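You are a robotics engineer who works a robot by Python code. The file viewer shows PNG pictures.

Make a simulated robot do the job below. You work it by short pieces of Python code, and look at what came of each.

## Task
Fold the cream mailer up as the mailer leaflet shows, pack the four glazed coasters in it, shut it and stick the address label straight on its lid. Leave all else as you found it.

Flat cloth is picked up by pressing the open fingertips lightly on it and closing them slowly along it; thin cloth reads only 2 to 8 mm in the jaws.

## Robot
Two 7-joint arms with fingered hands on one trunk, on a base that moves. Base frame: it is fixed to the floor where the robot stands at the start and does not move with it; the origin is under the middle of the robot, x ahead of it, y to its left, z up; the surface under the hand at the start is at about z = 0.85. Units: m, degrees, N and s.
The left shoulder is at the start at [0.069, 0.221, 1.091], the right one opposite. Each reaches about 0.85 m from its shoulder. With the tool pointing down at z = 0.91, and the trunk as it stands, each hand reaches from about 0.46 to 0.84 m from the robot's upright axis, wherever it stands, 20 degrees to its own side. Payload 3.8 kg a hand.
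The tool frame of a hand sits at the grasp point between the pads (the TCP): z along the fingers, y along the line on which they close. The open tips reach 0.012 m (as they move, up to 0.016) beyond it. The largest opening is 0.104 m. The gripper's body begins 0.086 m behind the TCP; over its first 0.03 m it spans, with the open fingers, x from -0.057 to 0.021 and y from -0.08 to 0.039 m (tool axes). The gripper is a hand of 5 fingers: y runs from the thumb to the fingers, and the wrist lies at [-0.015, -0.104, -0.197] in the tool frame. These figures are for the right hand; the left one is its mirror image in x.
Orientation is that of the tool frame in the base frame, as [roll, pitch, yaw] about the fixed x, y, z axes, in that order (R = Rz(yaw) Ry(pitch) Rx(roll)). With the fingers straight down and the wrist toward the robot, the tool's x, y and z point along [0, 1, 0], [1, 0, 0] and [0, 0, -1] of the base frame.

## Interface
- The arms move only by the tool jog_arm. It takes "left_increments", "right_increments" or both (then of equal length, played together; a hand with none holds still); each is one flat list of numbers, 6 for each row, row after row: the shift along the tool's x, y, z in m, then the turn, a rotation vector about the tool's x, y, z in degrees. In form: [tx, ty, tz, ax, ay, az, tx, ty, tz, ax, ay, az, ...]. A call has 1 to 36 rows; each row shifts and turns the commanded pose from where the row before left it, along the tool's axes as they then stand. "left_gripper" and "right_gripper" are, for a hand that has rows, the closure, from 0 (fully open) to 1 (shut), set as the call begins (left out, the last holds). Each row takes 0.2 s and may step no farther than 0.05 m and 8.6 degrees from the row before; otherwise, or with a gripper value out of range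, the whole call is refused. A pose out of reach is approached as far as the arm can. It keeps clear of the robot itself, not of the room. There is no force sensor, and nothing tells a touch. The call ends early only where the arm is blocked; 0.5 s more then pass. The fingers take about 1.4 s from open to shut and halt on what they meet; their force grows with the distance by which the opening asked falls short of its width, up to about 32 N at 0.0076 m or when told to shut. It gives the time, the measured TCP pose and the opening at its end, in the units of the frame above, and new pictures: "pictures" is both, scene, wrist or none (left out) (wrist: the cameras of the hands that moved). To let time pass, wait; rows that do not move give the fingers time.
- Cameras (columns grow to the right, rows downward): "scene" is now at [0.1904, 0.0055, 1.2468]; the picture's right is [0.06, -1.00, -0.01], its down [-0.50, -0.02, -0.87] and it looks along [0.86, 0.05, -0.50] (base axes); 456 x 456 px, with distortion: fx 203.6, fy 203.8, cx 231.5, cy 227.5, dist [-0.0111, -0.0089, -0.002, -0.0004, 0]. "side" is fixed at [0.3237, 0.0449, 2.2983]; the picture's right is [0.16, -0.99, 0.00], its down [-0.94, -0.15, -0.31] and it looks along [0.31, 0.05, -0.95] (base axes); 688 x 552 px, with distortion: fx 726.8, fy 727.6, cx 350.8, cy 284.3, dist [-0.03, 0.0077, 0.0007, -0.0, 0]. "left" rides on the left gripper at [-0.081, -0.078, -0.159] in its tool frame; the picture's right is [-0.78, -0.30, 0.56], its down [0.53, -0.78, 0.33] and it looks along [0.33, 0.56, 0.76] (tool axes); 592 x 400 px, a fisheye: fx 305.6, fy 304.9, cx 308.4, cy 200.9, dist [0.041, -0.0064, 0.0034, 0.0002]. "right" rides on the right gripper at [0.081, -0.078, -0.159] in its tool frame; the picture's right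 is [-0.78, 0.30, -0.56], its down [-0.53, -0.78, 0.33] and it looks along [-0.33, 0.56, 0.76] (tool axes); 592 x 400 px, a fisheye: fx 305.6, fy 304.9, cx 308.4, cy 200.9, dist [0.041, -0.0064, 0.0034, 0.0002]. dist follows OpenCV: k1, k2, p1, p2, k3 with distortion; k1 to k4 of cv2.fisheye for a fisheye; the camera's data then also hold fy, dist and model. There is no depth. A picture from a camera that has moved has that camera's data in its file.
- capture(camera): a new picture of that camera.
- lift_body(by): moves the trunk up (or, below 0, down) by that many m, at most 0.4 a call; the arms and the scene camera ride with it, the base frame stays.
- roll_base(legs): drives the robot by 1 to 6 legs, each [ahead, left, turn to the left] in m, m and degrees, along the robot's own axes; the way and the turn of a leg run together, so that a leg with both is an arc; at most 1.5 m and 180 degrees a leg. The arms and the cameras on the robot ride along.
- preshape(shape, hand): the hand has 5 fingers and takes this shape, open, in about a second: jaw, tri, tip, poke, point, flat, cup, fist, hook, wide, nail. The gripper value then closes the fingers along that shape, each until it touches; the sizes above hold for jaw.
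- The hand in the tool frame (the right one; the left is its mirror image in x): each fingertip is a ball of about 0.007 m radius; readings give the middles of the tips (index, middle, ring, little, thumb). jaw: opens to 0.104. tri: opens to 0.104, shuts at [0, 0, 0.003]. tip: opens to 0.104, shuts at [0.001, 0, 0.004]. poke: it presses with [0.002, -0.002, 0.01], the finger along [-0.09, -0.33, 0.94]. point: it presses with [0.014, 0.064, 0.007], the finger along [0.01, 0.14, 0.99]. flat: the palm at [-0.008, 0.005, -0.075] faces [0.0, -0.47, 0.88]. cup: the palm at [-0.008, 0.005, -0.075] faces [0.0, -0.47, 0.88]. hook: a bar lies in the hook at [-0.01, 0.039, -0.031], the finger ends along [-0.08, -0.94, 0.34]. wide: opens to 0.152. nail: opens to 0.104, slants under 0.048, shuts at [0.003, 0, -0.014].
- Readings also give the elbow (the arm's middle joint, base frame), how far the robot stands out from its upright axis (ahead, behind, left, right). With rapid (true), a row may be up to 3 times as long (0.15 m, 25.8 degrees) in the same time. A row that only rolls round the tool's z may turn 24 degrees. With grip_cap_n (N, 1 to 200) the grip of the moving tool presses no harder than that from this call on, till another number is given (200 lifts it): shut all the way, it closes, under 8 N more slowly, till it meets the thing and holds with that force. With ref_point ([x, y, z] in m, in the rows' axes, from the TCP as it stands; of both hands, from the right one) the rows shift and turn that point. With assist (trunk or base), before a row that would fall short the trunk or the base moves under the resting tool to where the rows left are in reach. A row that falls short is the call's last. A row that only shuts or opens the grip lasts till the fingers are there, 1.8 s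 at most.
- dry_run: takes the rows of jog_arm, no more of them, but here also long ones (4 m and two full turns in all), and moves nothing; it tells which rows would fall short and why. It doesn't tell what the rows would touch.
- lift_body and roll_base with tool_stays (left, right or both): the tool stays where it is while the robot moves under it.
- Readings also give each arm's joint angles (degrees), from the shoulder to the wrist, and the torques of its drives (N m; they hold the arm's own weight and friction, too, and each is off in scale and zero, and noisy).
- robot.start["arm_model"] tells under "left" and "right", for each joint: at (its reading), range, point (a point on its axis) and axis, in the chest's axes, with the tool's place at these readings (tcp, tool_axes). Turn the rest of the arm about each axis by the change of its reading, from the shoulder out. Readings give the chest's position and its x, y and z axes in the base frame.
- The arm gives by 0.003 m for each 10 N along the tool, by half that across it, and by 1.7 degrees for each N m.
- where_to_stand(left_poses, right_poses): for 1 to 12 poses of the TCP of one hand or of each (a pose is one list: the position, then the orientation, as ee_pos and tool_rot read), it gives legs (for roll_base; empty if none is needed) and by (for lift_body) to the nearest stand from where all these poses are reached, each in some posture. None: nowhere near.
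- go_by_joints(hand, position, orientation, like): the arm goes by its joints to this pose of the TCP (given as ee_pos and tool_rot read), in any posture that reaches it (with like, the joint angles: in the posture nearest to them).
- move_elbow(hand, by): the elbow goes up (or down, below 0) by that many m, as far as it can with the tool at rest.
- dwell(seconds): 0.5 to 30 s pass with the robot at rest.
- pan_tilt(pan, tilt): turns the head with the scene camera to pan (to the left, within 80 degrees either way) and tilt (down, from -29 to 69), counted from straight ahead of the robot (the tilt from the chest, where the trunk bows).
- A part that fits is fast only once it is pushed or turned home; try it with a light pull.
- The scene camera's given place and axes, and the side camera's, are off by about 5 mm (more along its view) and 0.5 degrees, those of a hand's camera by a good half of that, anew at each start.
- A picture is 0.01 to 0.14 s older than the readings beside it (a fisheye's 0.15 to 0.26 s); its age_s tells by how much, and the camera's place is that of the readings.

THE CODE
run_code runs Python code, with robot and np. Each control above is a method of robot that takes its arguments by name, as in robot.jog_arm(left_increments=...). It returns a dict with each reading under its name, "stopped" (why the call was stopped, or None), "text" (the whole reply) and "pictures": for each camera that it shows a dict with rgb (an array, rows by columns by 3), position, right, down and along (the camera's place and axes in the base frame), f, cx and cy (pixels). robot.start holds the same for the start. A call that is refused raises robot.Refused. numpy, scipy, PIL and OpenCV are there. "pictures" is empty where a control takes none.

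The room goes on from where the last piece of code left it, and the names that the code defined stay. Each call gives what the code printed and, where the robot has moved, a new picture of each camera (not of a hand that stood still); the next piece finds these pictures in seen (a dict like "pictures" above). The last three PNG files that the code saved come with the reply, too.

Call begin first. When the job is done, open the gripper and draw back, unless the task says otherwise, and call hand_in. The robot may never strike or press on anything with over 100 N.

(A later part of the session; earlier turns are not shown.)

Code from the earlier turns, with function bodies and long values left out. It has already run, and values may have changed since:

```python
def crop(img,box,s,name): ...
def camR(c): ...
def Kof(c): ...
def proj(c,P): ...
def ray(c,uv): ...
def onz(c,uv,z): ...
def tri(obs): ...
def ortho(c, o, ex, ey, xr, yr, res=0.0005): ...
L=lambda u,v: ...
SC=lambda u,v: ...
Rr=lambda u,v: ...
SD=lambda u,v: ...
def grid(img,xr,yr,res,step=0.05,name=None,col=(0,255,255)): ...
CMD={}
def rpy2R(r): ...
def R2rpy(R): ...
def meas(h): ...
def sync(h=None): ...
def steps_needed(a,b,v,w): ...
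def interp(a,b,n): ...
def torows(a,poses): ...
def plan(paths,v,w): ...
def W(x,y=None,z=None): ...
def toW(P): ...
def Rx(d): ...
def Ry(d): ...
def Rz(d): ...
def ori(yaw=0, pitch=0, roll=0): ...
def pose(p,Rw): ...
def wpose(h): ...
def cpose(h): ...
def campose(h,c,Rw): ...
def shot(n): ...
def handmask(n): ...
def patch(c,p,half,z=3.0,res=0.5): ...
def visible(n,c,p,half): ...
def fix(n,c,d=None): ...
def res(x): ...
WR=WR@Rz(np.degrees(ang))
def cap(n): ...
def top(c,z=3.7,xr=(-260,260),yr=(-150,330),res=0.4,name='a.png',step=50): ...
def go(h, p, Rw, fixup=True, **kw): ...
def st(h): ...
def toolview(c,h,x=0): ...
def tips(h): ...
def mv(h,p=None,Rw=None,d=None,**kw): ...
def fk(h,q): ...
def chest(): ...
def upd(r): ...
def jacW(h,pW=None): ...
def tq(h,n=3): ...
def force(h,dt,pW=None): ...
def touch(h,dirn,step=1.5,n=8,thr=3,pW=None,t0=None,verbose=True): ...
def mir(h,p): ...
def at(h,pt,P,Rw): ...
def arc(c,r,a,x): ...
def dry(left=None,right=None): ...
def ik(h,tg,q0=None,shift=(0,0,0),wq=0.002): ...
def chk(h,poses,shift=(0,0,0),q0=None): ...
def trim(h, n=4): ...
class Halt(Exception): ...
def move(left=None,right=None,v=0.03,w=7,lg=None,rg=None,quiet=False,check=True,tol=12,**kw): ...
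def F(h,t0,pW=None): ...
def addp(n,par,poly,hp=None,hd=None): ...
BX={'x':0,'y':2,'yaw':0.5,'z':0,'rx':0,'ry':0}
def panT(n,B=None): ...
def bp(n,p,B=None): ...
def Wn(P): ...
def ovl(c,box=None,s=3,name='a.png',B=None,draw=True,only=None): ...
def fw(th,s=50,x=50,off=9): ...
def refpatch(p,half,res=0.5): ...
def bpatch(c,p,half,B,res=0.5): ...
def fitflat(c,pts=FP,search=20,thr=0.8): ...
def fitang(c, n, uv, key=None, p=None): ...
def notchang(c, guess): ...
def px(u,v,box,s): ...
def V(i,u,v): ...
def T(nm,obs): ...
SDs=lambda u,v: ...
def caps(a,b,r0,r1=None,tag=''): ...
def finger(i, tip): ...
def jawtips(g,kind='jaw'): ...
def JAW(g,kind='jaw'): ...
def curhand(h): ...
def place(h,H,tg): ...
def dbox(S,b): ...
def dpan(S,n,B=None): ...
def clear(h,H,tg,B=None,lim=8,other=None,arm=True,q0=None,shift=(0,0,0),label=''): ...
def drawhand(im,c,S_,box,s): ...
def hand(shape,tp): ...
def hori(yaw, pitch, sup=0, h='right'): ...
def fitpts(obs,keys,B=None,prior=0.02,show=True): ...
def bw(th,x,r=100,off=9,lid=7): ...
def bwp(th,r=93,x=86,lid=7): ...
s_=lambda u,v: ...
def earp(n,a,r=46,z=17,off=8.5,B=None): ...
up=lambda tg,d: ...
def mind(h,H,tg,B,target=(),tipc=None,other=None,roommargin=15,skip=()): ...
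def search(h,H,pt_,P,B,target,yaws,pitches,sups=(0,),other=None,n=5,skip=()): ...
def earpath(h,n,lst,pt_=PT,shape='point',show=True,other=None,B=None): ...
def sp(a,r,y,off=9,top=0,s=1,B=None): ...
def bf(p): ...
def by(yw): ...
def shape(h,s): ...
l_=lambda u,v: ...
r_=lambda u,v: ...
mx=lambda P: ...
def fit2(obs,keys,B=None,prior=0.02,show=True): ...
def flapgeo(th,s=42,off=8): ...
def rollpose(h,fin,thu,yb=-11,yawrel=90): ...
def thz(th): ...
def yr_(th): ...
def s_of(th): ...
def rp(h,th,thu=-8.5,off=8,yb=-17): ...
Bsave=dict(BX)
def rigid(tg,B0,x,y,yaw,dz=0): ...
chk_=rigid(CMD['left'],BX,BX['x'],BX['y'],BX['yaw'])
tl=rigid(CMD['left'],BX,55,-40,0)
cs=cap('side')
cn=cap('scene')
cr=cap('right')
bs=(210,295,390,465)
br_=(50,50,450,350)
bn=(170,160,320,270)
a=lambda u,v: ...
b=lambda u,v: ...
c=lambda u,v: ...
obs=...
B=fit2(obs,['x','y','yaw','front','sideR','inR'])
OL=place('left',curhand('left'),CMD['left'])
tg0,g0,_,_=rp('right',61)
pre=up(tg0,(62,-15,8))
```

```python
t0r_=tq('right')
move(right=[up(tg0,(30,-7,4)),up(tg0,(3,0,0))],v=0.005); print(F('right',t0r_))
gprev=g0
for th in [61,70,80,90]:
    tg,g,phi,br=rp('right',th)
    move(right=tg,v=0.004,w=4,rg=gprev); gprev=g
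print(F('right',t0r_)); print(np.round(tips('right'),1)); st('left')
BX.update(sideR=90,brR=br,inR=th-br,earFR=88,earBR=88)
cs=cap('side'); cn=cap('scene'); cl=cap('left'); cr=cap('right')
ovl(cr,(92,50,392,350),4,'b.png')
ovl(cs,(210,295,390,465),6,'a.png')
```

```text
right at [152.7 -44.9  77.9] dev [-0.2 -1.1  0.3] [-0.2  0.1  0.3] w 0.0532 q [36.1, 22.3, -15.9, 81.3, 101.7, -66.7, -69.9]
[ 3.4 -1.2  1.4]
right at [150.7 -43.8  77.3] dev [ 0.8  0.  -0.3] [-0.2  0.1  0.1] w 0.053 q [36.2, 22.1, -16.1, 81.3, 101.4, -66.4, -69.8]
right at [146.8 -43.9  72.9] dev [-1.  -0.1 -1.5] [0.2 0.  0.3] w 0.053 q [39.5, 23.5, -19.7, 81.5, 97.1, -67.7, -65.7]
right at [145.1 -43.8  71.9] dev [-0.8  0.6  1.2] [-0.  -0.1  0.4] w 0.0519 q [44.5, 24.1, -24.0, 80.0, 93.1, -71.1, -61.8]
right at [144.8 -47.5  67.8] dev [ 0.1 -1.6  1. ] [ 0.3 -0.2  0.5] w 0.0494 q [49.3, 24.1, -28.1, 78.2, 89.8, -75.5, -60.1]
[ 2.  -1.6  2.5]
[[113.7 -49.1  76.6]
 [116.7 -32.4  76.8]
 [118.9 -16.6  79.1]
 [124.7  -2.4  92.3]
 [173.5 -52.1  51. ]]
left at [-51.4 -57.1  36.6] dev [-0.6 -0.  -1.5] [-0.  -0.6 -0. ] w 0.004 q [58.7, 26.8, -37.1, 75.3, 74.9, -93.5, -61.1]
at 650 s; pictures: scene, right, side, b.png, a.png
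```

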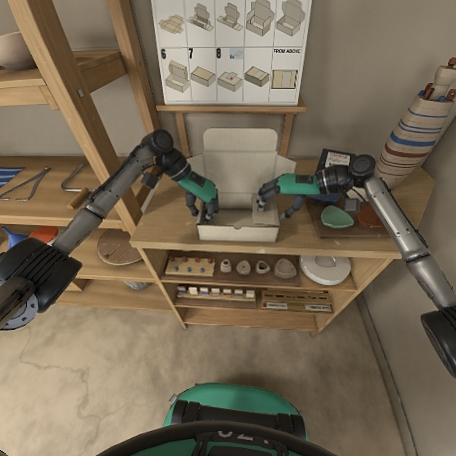

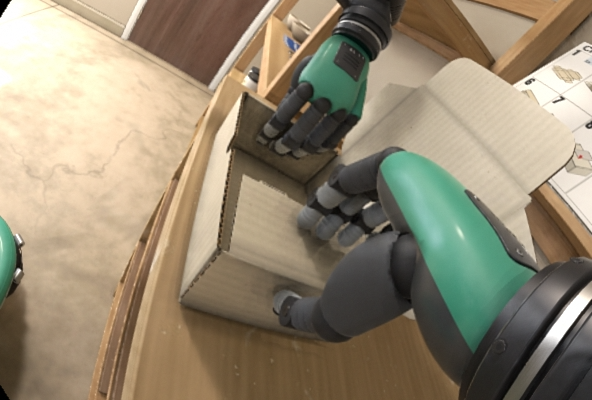

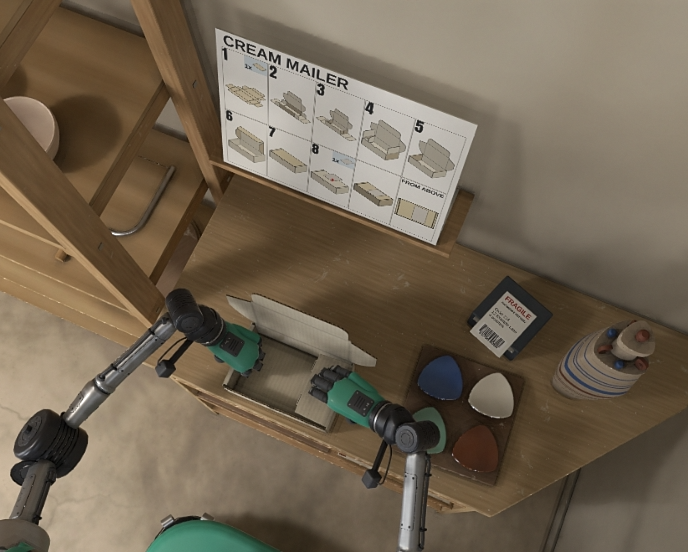

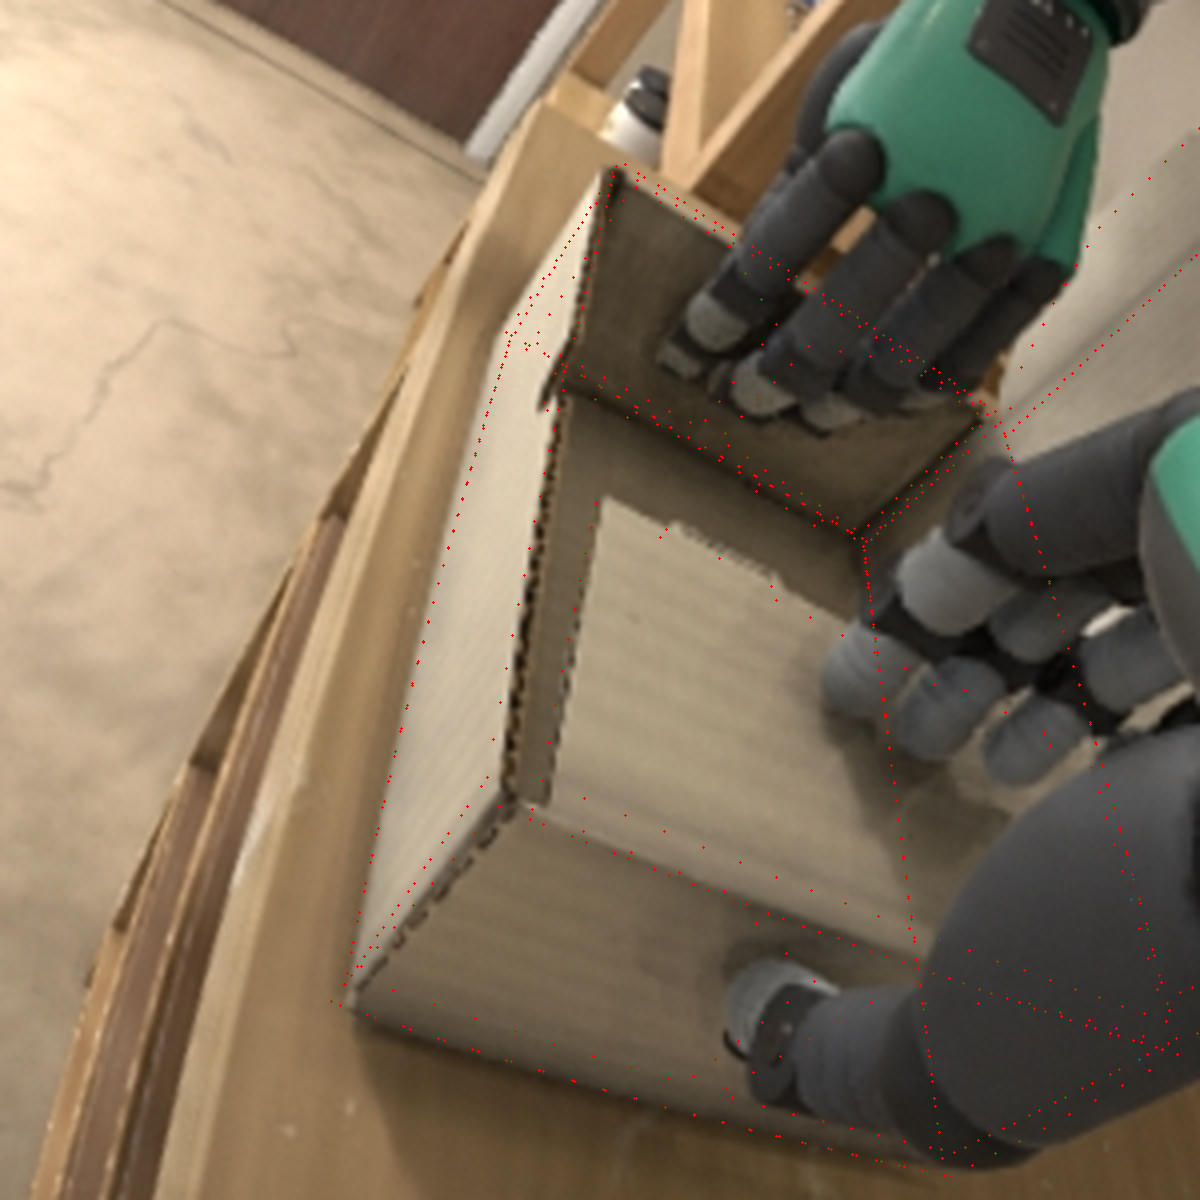

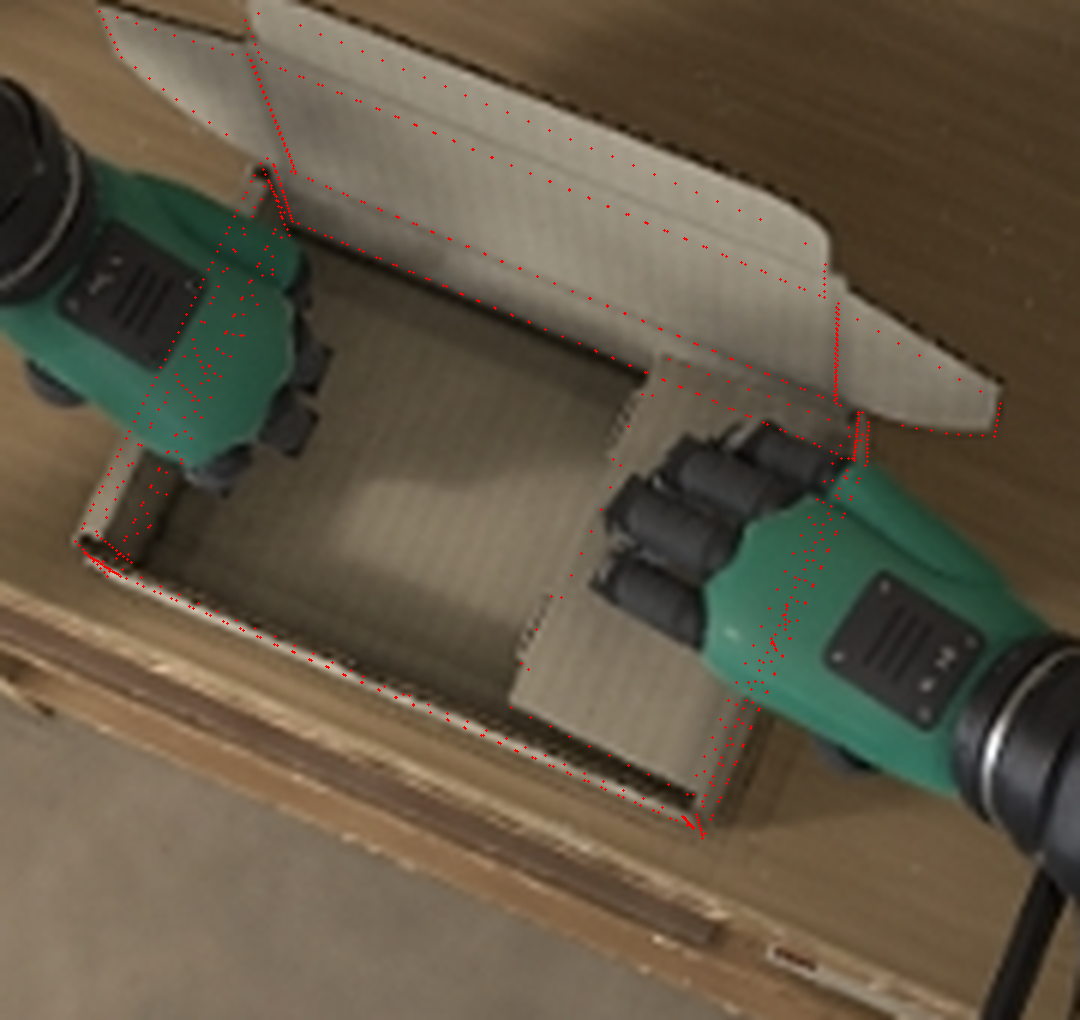

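```python
for th in [100,110,120,130,140,147,154,160,165]:
    tg,g,phi,br=rp('right',th)
    move(right=tg,v=0.004,w=4,rg=gprev); gprev=g
move(right=tg,rg=gprev); upd(robot.dwell(seconds=0.5)); st('right')
print(gprev,F('right',t0r_)); print(np.round(tips('right'),1)); st('left')
BX.update(sideR=90,brR=90,inR=70)
cs=cap('side'); cn=cap('scene'); cl=cap('left'); cr=cap('right')
ovl(cl,(130,0,330,160),6,'b.png',draw=False)
ovl(cs,(210,295,390,465),6,'a.png')
```

```text
right at [142.8 -47.8  61.7] dev [-1.4 -0.3 -0.2] [0.2 0.2 0.1] w 0.0474 q [52.9, 23.1, -31.2, 75.2, 87.9, -79.0, -60.6]
right at [141.9 -51.5  57.1] dev [-2.2 -2.2  0.2] [0.2 0.1 0.3] w 0.0446 q [56.4, 22.0, -34.7, 73.2, 85.4, -82.7, -60.8]
right at [142.2 -50.8  53.4] dev [-2.5  0.2  1.4] [0.2 0.2 0.2] w 0.0436 q [59.8, 20.6, -37.9, 70.7, 83.0, -85.9, -61.7]
right at [144.3 -52.5  49. ] dev [-1.7 -1.6  2.2] [0.3 0.  0.1] w 0.0406 q [61.0, 20.3, -40.0, 70.8, 80.4, -86.6, -60.1]
right at [147.6 -50.6  44. ] dev [-0.2  0.2  1.9] [0.3 0.  0.2] w 0.0348 q [61.9, 20.1, -41.7, 70.6, 78.4, -87.3, -59.2]
right at [148.5 -51.7  40.3] dev [-1.1 -1.   1.3] [ 0.3 -0.3  0.2] w 0.0289 q [62.4, 20.0, -42.8, 70.6, 77.0, -87.6, -58.5]
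right at [150.8 -50.9  39.1] dev [-0.6 -0.2  2.8] [-0.1  0.2  0.2] w 0.0281 q [63.1, 19.7, -43.5, 70.1, 76.3, -88.3, -58.1]
right at [152.9 -51.7  35.3] dev [-0.2 -1.1  1.2] [-0.   0.   0.2] w 0.0269 q [63.4, 19.6, -44.3, 70.0, 75.3, -88.5, -57.8]
right at [153.3 -51.7  34.9] dev [-1.4 -1.1  2.4] [0.1 0.1 0.3] w 0.0231 q [63.6, 19.5, -44.7, 70.1, 74.7, -88.6, -57.6]
right at [153.4 -51.8  35. ] dev [-1.3 -1.2  2.5] [0.1 0.2 0.3] w 0.0229 q [63.6, 19.5, -44.7, 70.1, 74.8, -88.7, -57.6]
right at [153.5 -51.9  35. ] dev [-1.2 -1.3  2.5] [0.1 0.2 0.3] w 0.0223 q [63.6, 19.5, -44.7, 70.1, 74.8, -88.7, -57.6]
0.8289905176064517 [-3.9 -1.5  5. ]
[[135.7 -58.6  29. ]
 [134.3 -41.5  30.4]
 [135.7 -24.7  33.6]
 [133.5  -9.1  45.3]
 [169.5 -50.8  35. ]]
left at [-51.2 -57.5  36.6] dev [-0.4 -0.4 -1.5] [ 0.1 -0.6 -0. ] w 0.004 q [58.6, 26.8, -37.1, 75.3, 74.9, -93.5, -61.1]
at 658 s; pictures: scene, right, side, b.png, a.png
```

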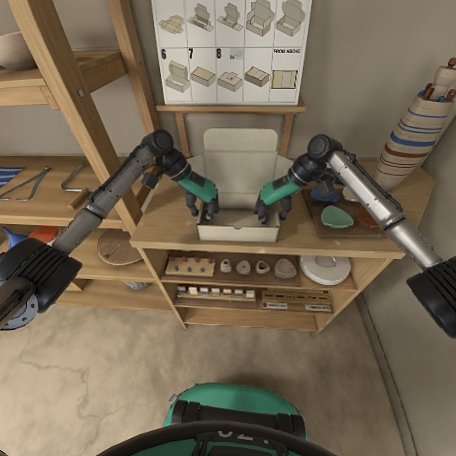

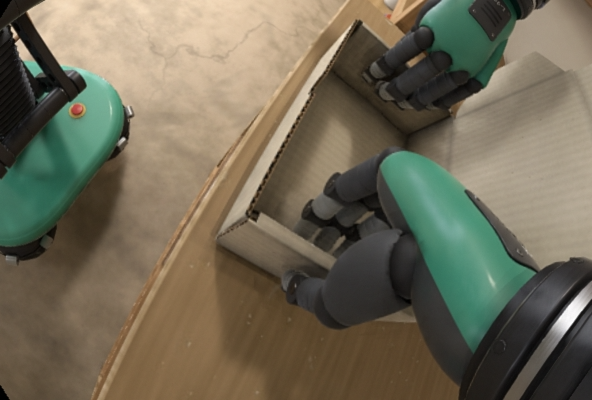

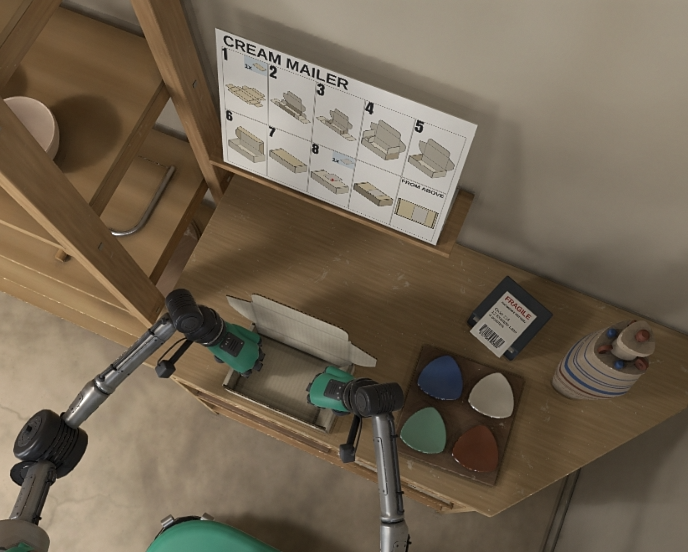

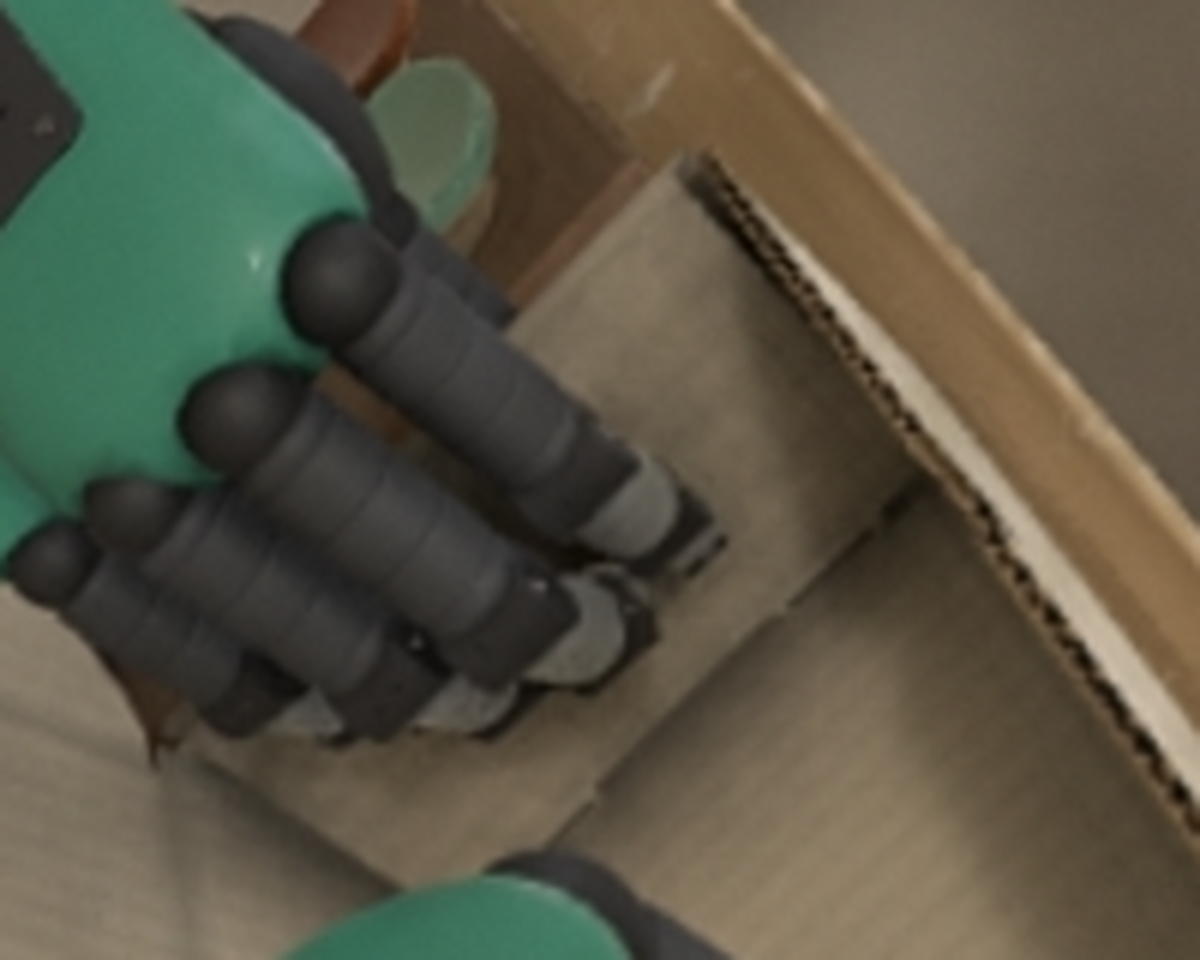

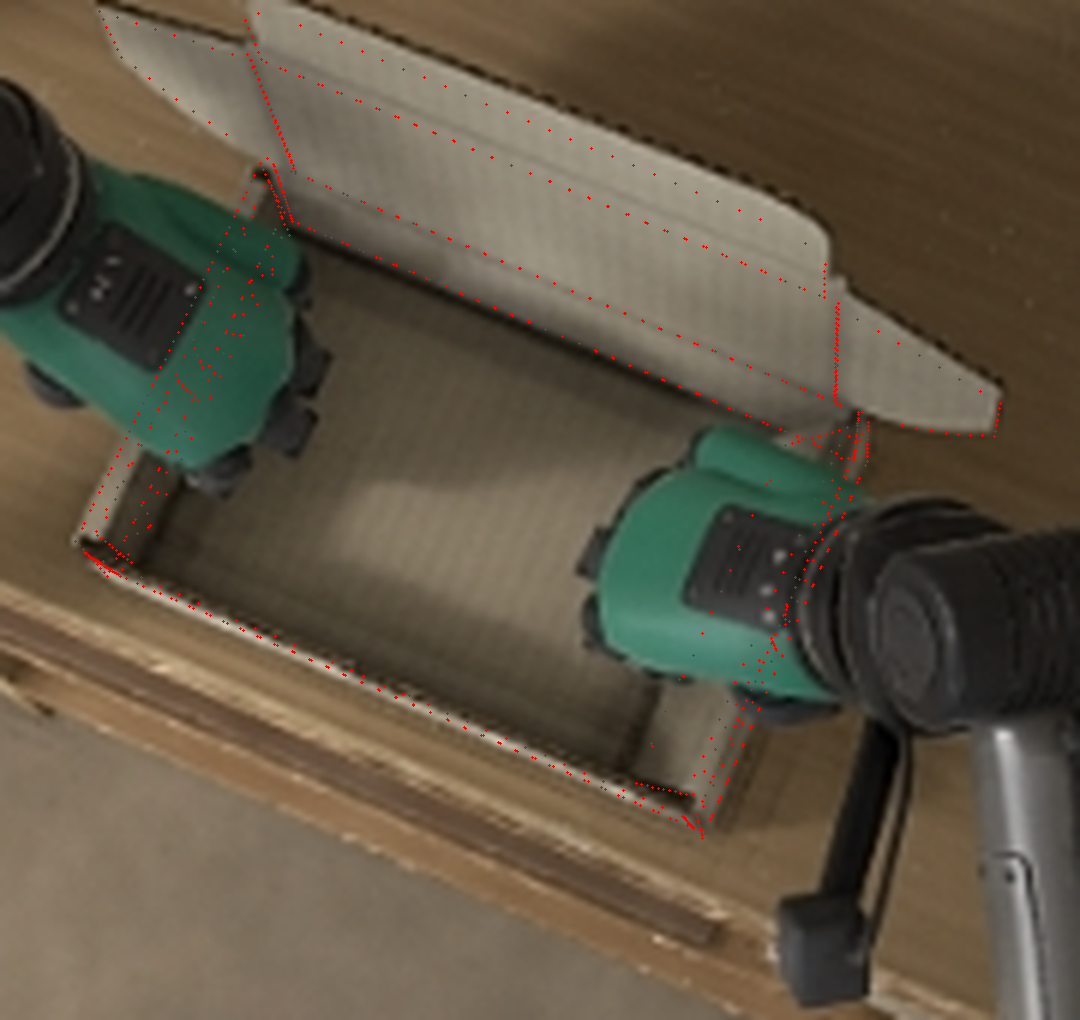

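```python
for g_,dz,dx,cp_ in [(0.86,3,1,22),(0.89,1.5,1,30),(0.92,0.5,1.5,30)]:
    move(right=up(CMD['right'],(dx,0,dz)),v=0.003,rg=g_,grip_cap_n=cp_,quiet=True); upd(robot.dwell(seconds=0.7)); st('right')
    print(F('right',t0r_)); print(np.round(tips('right')[[0,1,4]],1).tolist())
cl=cap('left'); ovl(cl,(130,0,330,160),6,'b.png',draw=False)
```

```text
right at [154.6 -50.1  36.6] dev [-1.   0.5  1.1] [-0.   0.2  0.2] w 0.0192 q [63.6, 19.7, -44.6, 70.2, 74.9, -88.9, -57.7]
[-4.3 -1.8  0.8]
[[138.2, -56.2, 29.9], [136.5, -40.5, 30.6], [168.0, -49.6, 35.7]]
right at [157.1 -51.3  35.6] dev [ 0.4 -0.7 -1.4] [ 0.  -0.2 -0. ] w 0.0122 q [63.7, 20.0, -44.6, 70.4, 74.8, -89.2, -57.4]
[ 1.4 -1.2 -1.7]
[[145.7, -57.6, 31.1], [144.3, -41.2, 31.0], [166.0, -51.1, 34.4]]
right at [157.2 -51.1  36.3] dev [-1.  -0.5 -1.2] [0.2 0.  0.4] w 0.0095 q [63.7, 20.0, -44.5, 70.4, 74.9, -89.2, -57.6]
[ 0.2 -1.4 -2.2]
[[147.3, -57.5, 31.5], [145.6, -40.5, 32.2], [166.2, -50.7, 35.7]]
at 662 s; pictures: scene, right, side, b.png
```

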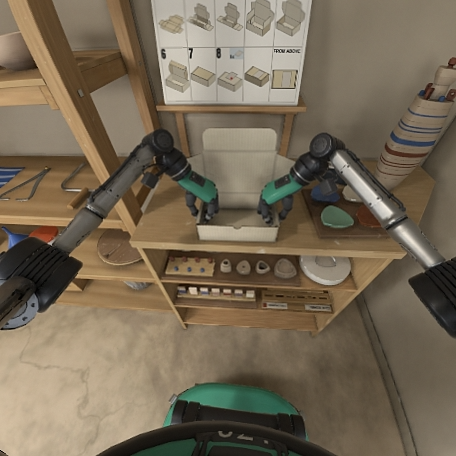

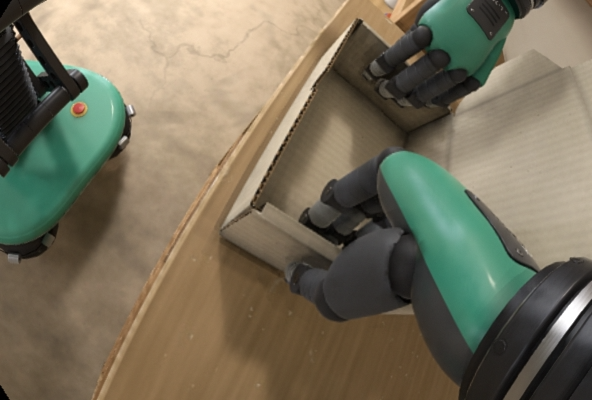

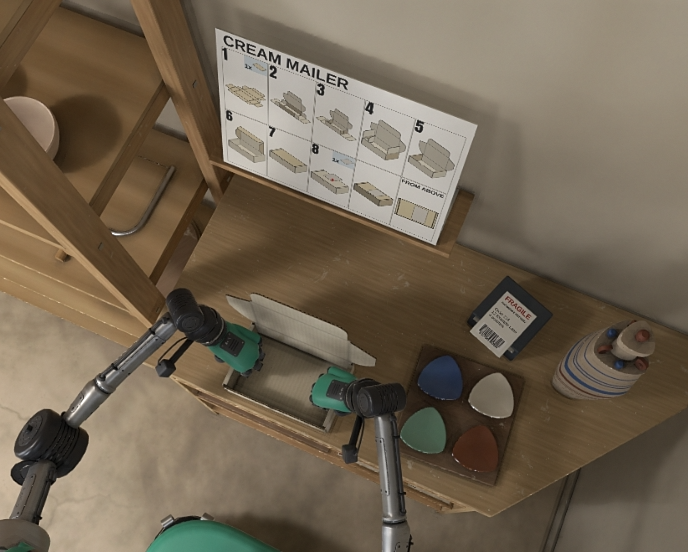

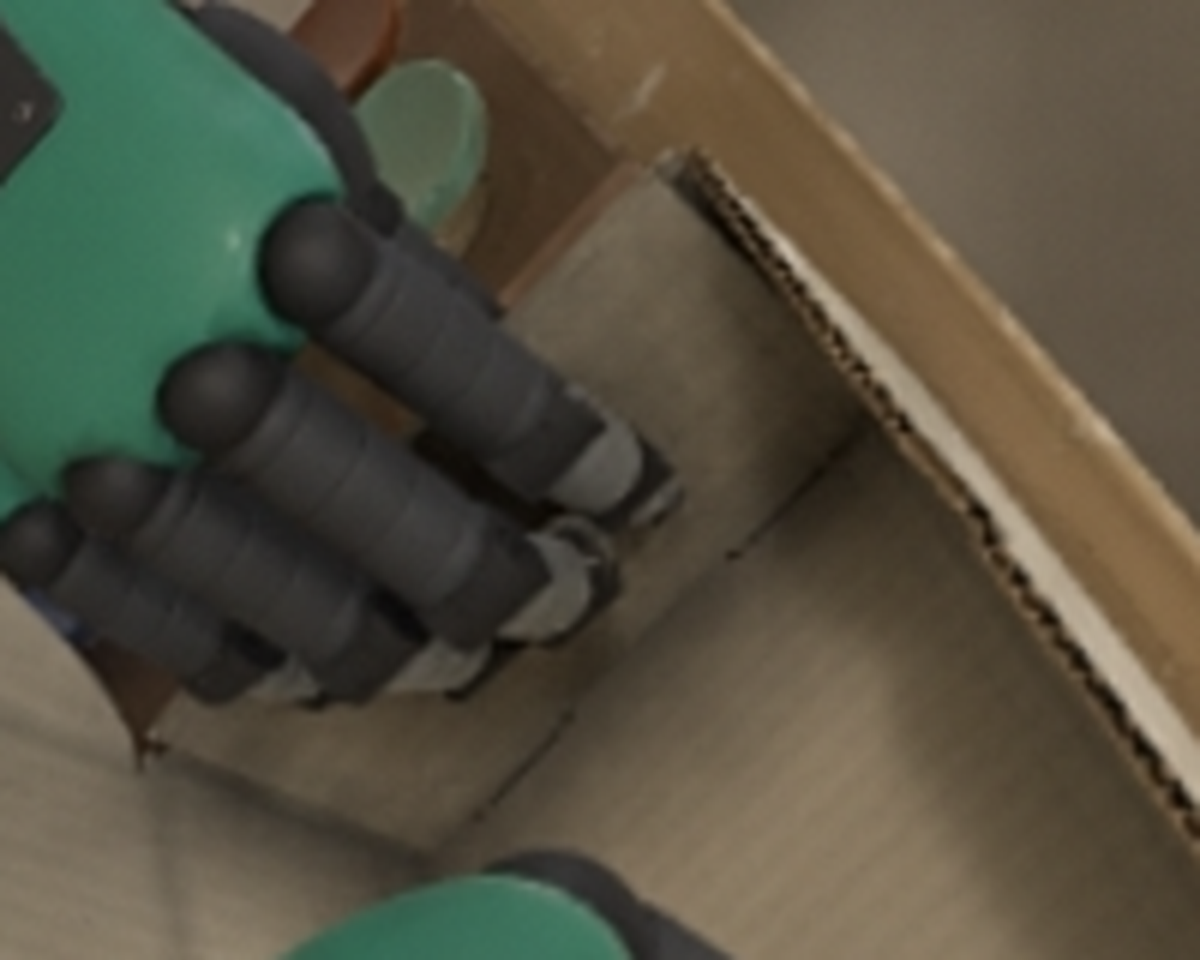

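```python
move(right=up(CMD['right'],(0,0,-1)),v=0.003,rg=1.0,grip_cap_n=30); upd(robot.dwell(seconds=0.8)); st('right')
move(right=up(CMD['right'],(0,0,-4)),v=0.002); print(F('right',t0r_))
move(right=up(CMD['right'],(0,0,3)),v=0.002)
cl0=cap('left')
move(right=up(CMD['right'],(-2,0,0)),v=0.002,rg=0.85,grip_cap_n=12); upd(robot.dwell(seconds=0.6)); st('right')
move(right=up(CMD['right'],(-3,0,0)),v=0.002,rg=0.70); upd(robot.dwell(seconds=0.6)); st('right')
cl=cap('left'); ovl(cl0,(130,0,330,160),6,'a.png',draw=False); ovl(cl,(130,0,330,160),6,'b.png',draw=False)
```

```text
right at [158.9 -50.6  35.2] dev [ 0.7  0.  -1.3] [0.2 0.  0.5] w 0.009 q [63.6, 20.0, -44.5, 70.3, 74.9, -89.1, -57.9]
right at [159.  -50.3  35.3] dev [ 0.8  0.2 -1.2] [0.2 0.  0.5] w 0.0083 q [63.6, 20.0, -44.5, 70.2, 74.9, -89.1, -57.9]
right at [158.9 -50.3  35. ] dev [0.8 0.3 2.5] [0.3 0.1 0.5] w 0.0082 q [63.5, 20.0, -44.5, 70.2, 74.9, -88.9, -58.0]
[ 2.5 -2.5  4.8]
right at [158.8 -50.2  35.3] dev [ 0.6  0.4 -0.2] [0.3 0.  0.5] w 0.0082 q [63.6, 19.9, -44.5, 70.2, 74.9, -89.1, -58.0]
right at [155.7 -51.6  35.8] dev [-0.5 -1.   0.3] [0.2 0.  0.4] w 0.0126 q [63.6, 19.8, -44.6, 70.3, 74.7, -89.0, -57.5]
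right at [156.2 -51.2  35.9] dev [ 0.  -0.6  0.4] [0.1 0.  0.3] w 0.0163 q [63.6, 19.8, -44.6, 70.3, 74.7, -88.9, -57.5]
right at [152.  -51.1  35.1] dev [-1.2 -0.5 -0.4] [ 0.  -0.2  0.3] w 0.0323 q [63.6, 19.4, -44.7, 70.1, 74.5, -88.8, -57.4]
right at [151.9 -51.1  34.9] dev [-1.3 -0.5 -0.6] [-0.1 -0.1  0.2] w 0.0328 q [63.6, 19.4, -44.7, 70.0, 74.5, -88.8, -57.4]
at 668 s; pictures: scene, right, side, a.png, b.png
```

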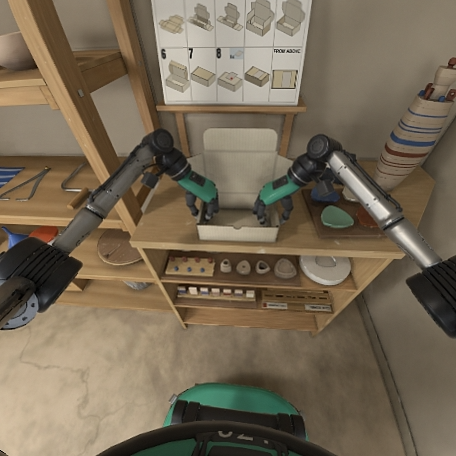

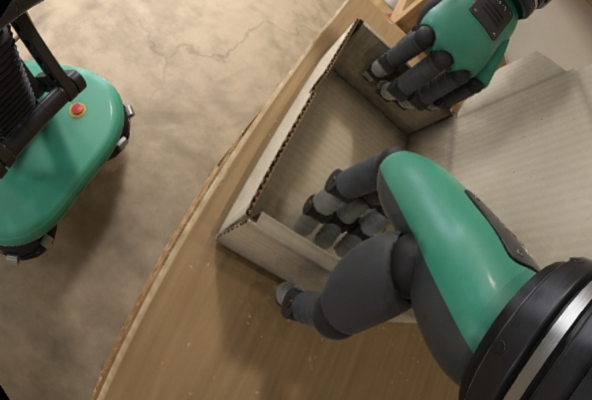

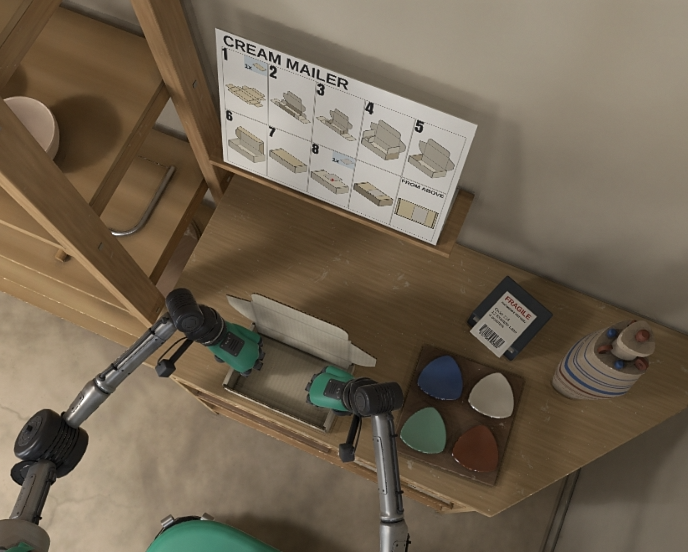

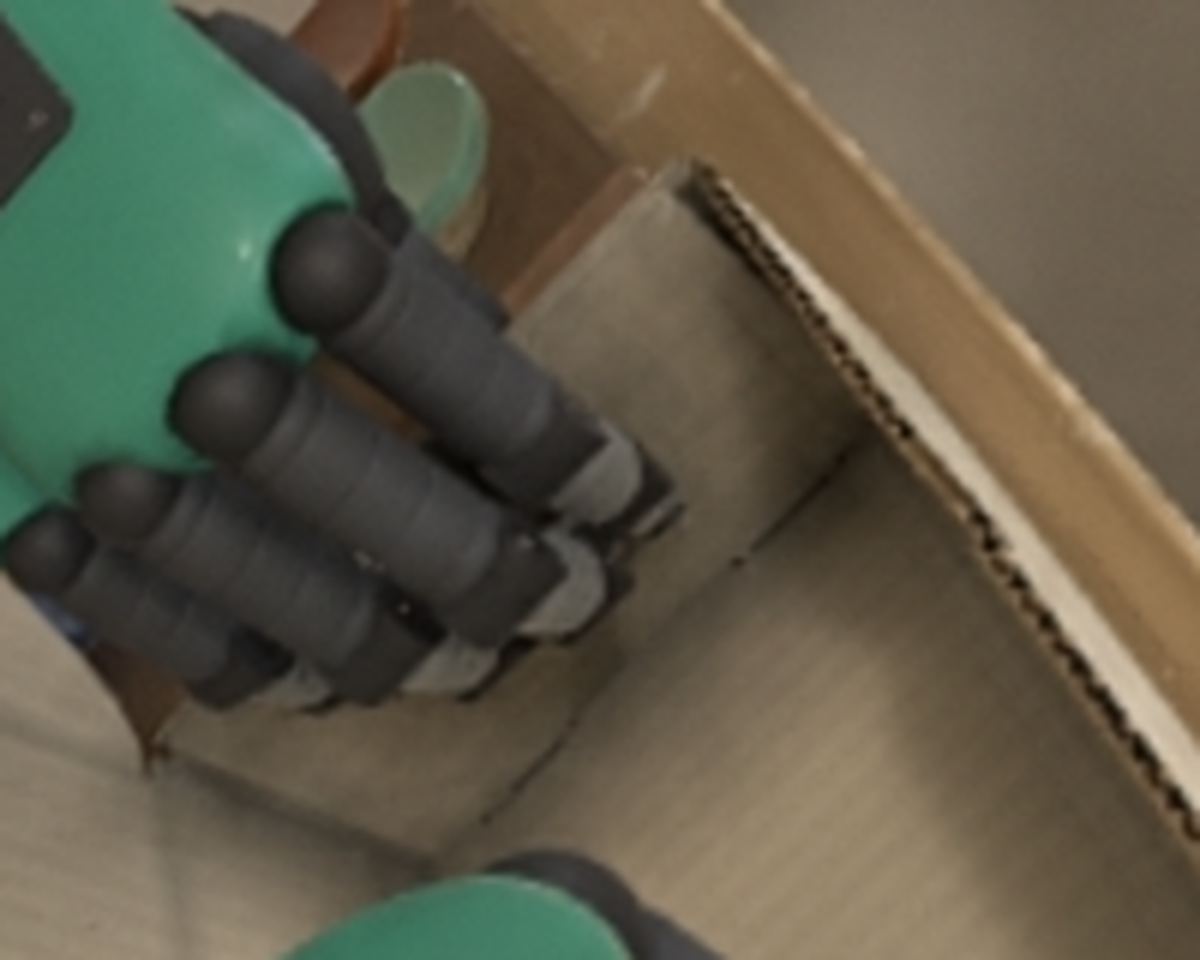

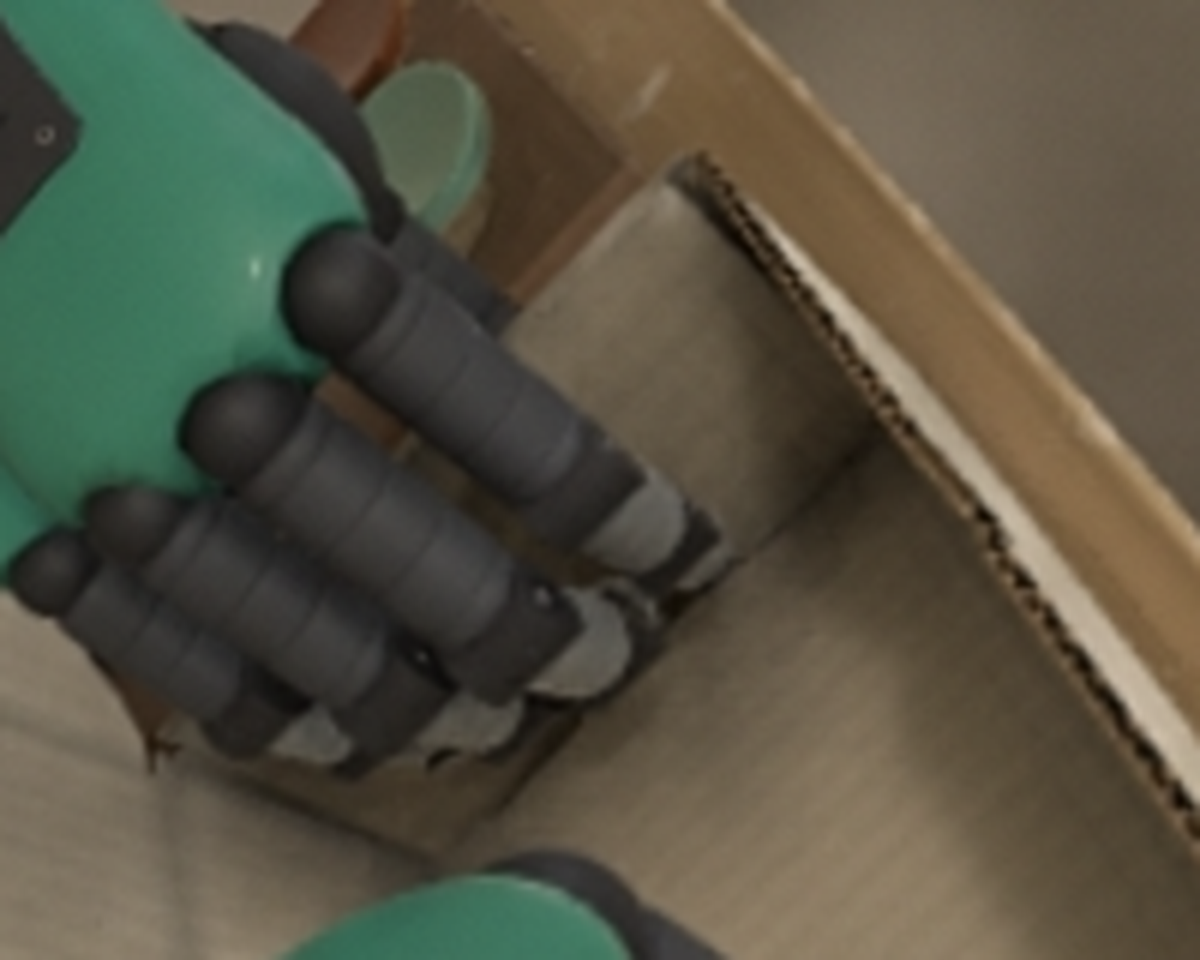

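```python
BX.update(sideR=90,brR=90,inR=90,earFR=90,earBR=90,x=53,y=-37,yaw=2.2,front=88)
move(right=up(CMD['right'],(5,0,0)),v=0.004,rg=0.62)
move(right=up(CMD['right'],(0,-5,75)),v=0.012)
move(right=[pose((230,-110,150),ori(55,0)),pose((330,-70,130),ori(10,0))],v=0.03)
cs=cap('side'); cn=cap('scene'); cl=cap('left'); cr=cap('right')
ovl(cl,(130,0,430,300),4,'a.png',draw=False)
ovl(cs,(380,325,540,495),7,'b.png',draw=False)
ovl(cr,(0,0,592,400),2,'c.png',draw=False)
```

```text
right at [158.4 -50.4  35.3] dev [ 0.2  0.2 -0.2] [-0.1 -0.1  0.2] w 0.0388 q [63.4, 20.1, -44.4, 70.5, 74.8, -89.0, -57.7]
right at [157.6 -55.7 111.7] dev [-0.6 -0.1  1.2] [-0.1 -0.1  0.2] w 0.0385 q [69.8, 20.7, -43.2, 73.9, 78.3, -95.3, -51.7]
right at [329.7 -68.2 129.9] dev [-0.3  1.8 -0.1] [-0.1 -0.2 -0. ] w 0.0385 q [47.5, 49.5, -26.2, 111.3, 50.5, -85.5, 24.3]
at 673 s; pictures: scene, right, side, a.png, b.png, c.png
```

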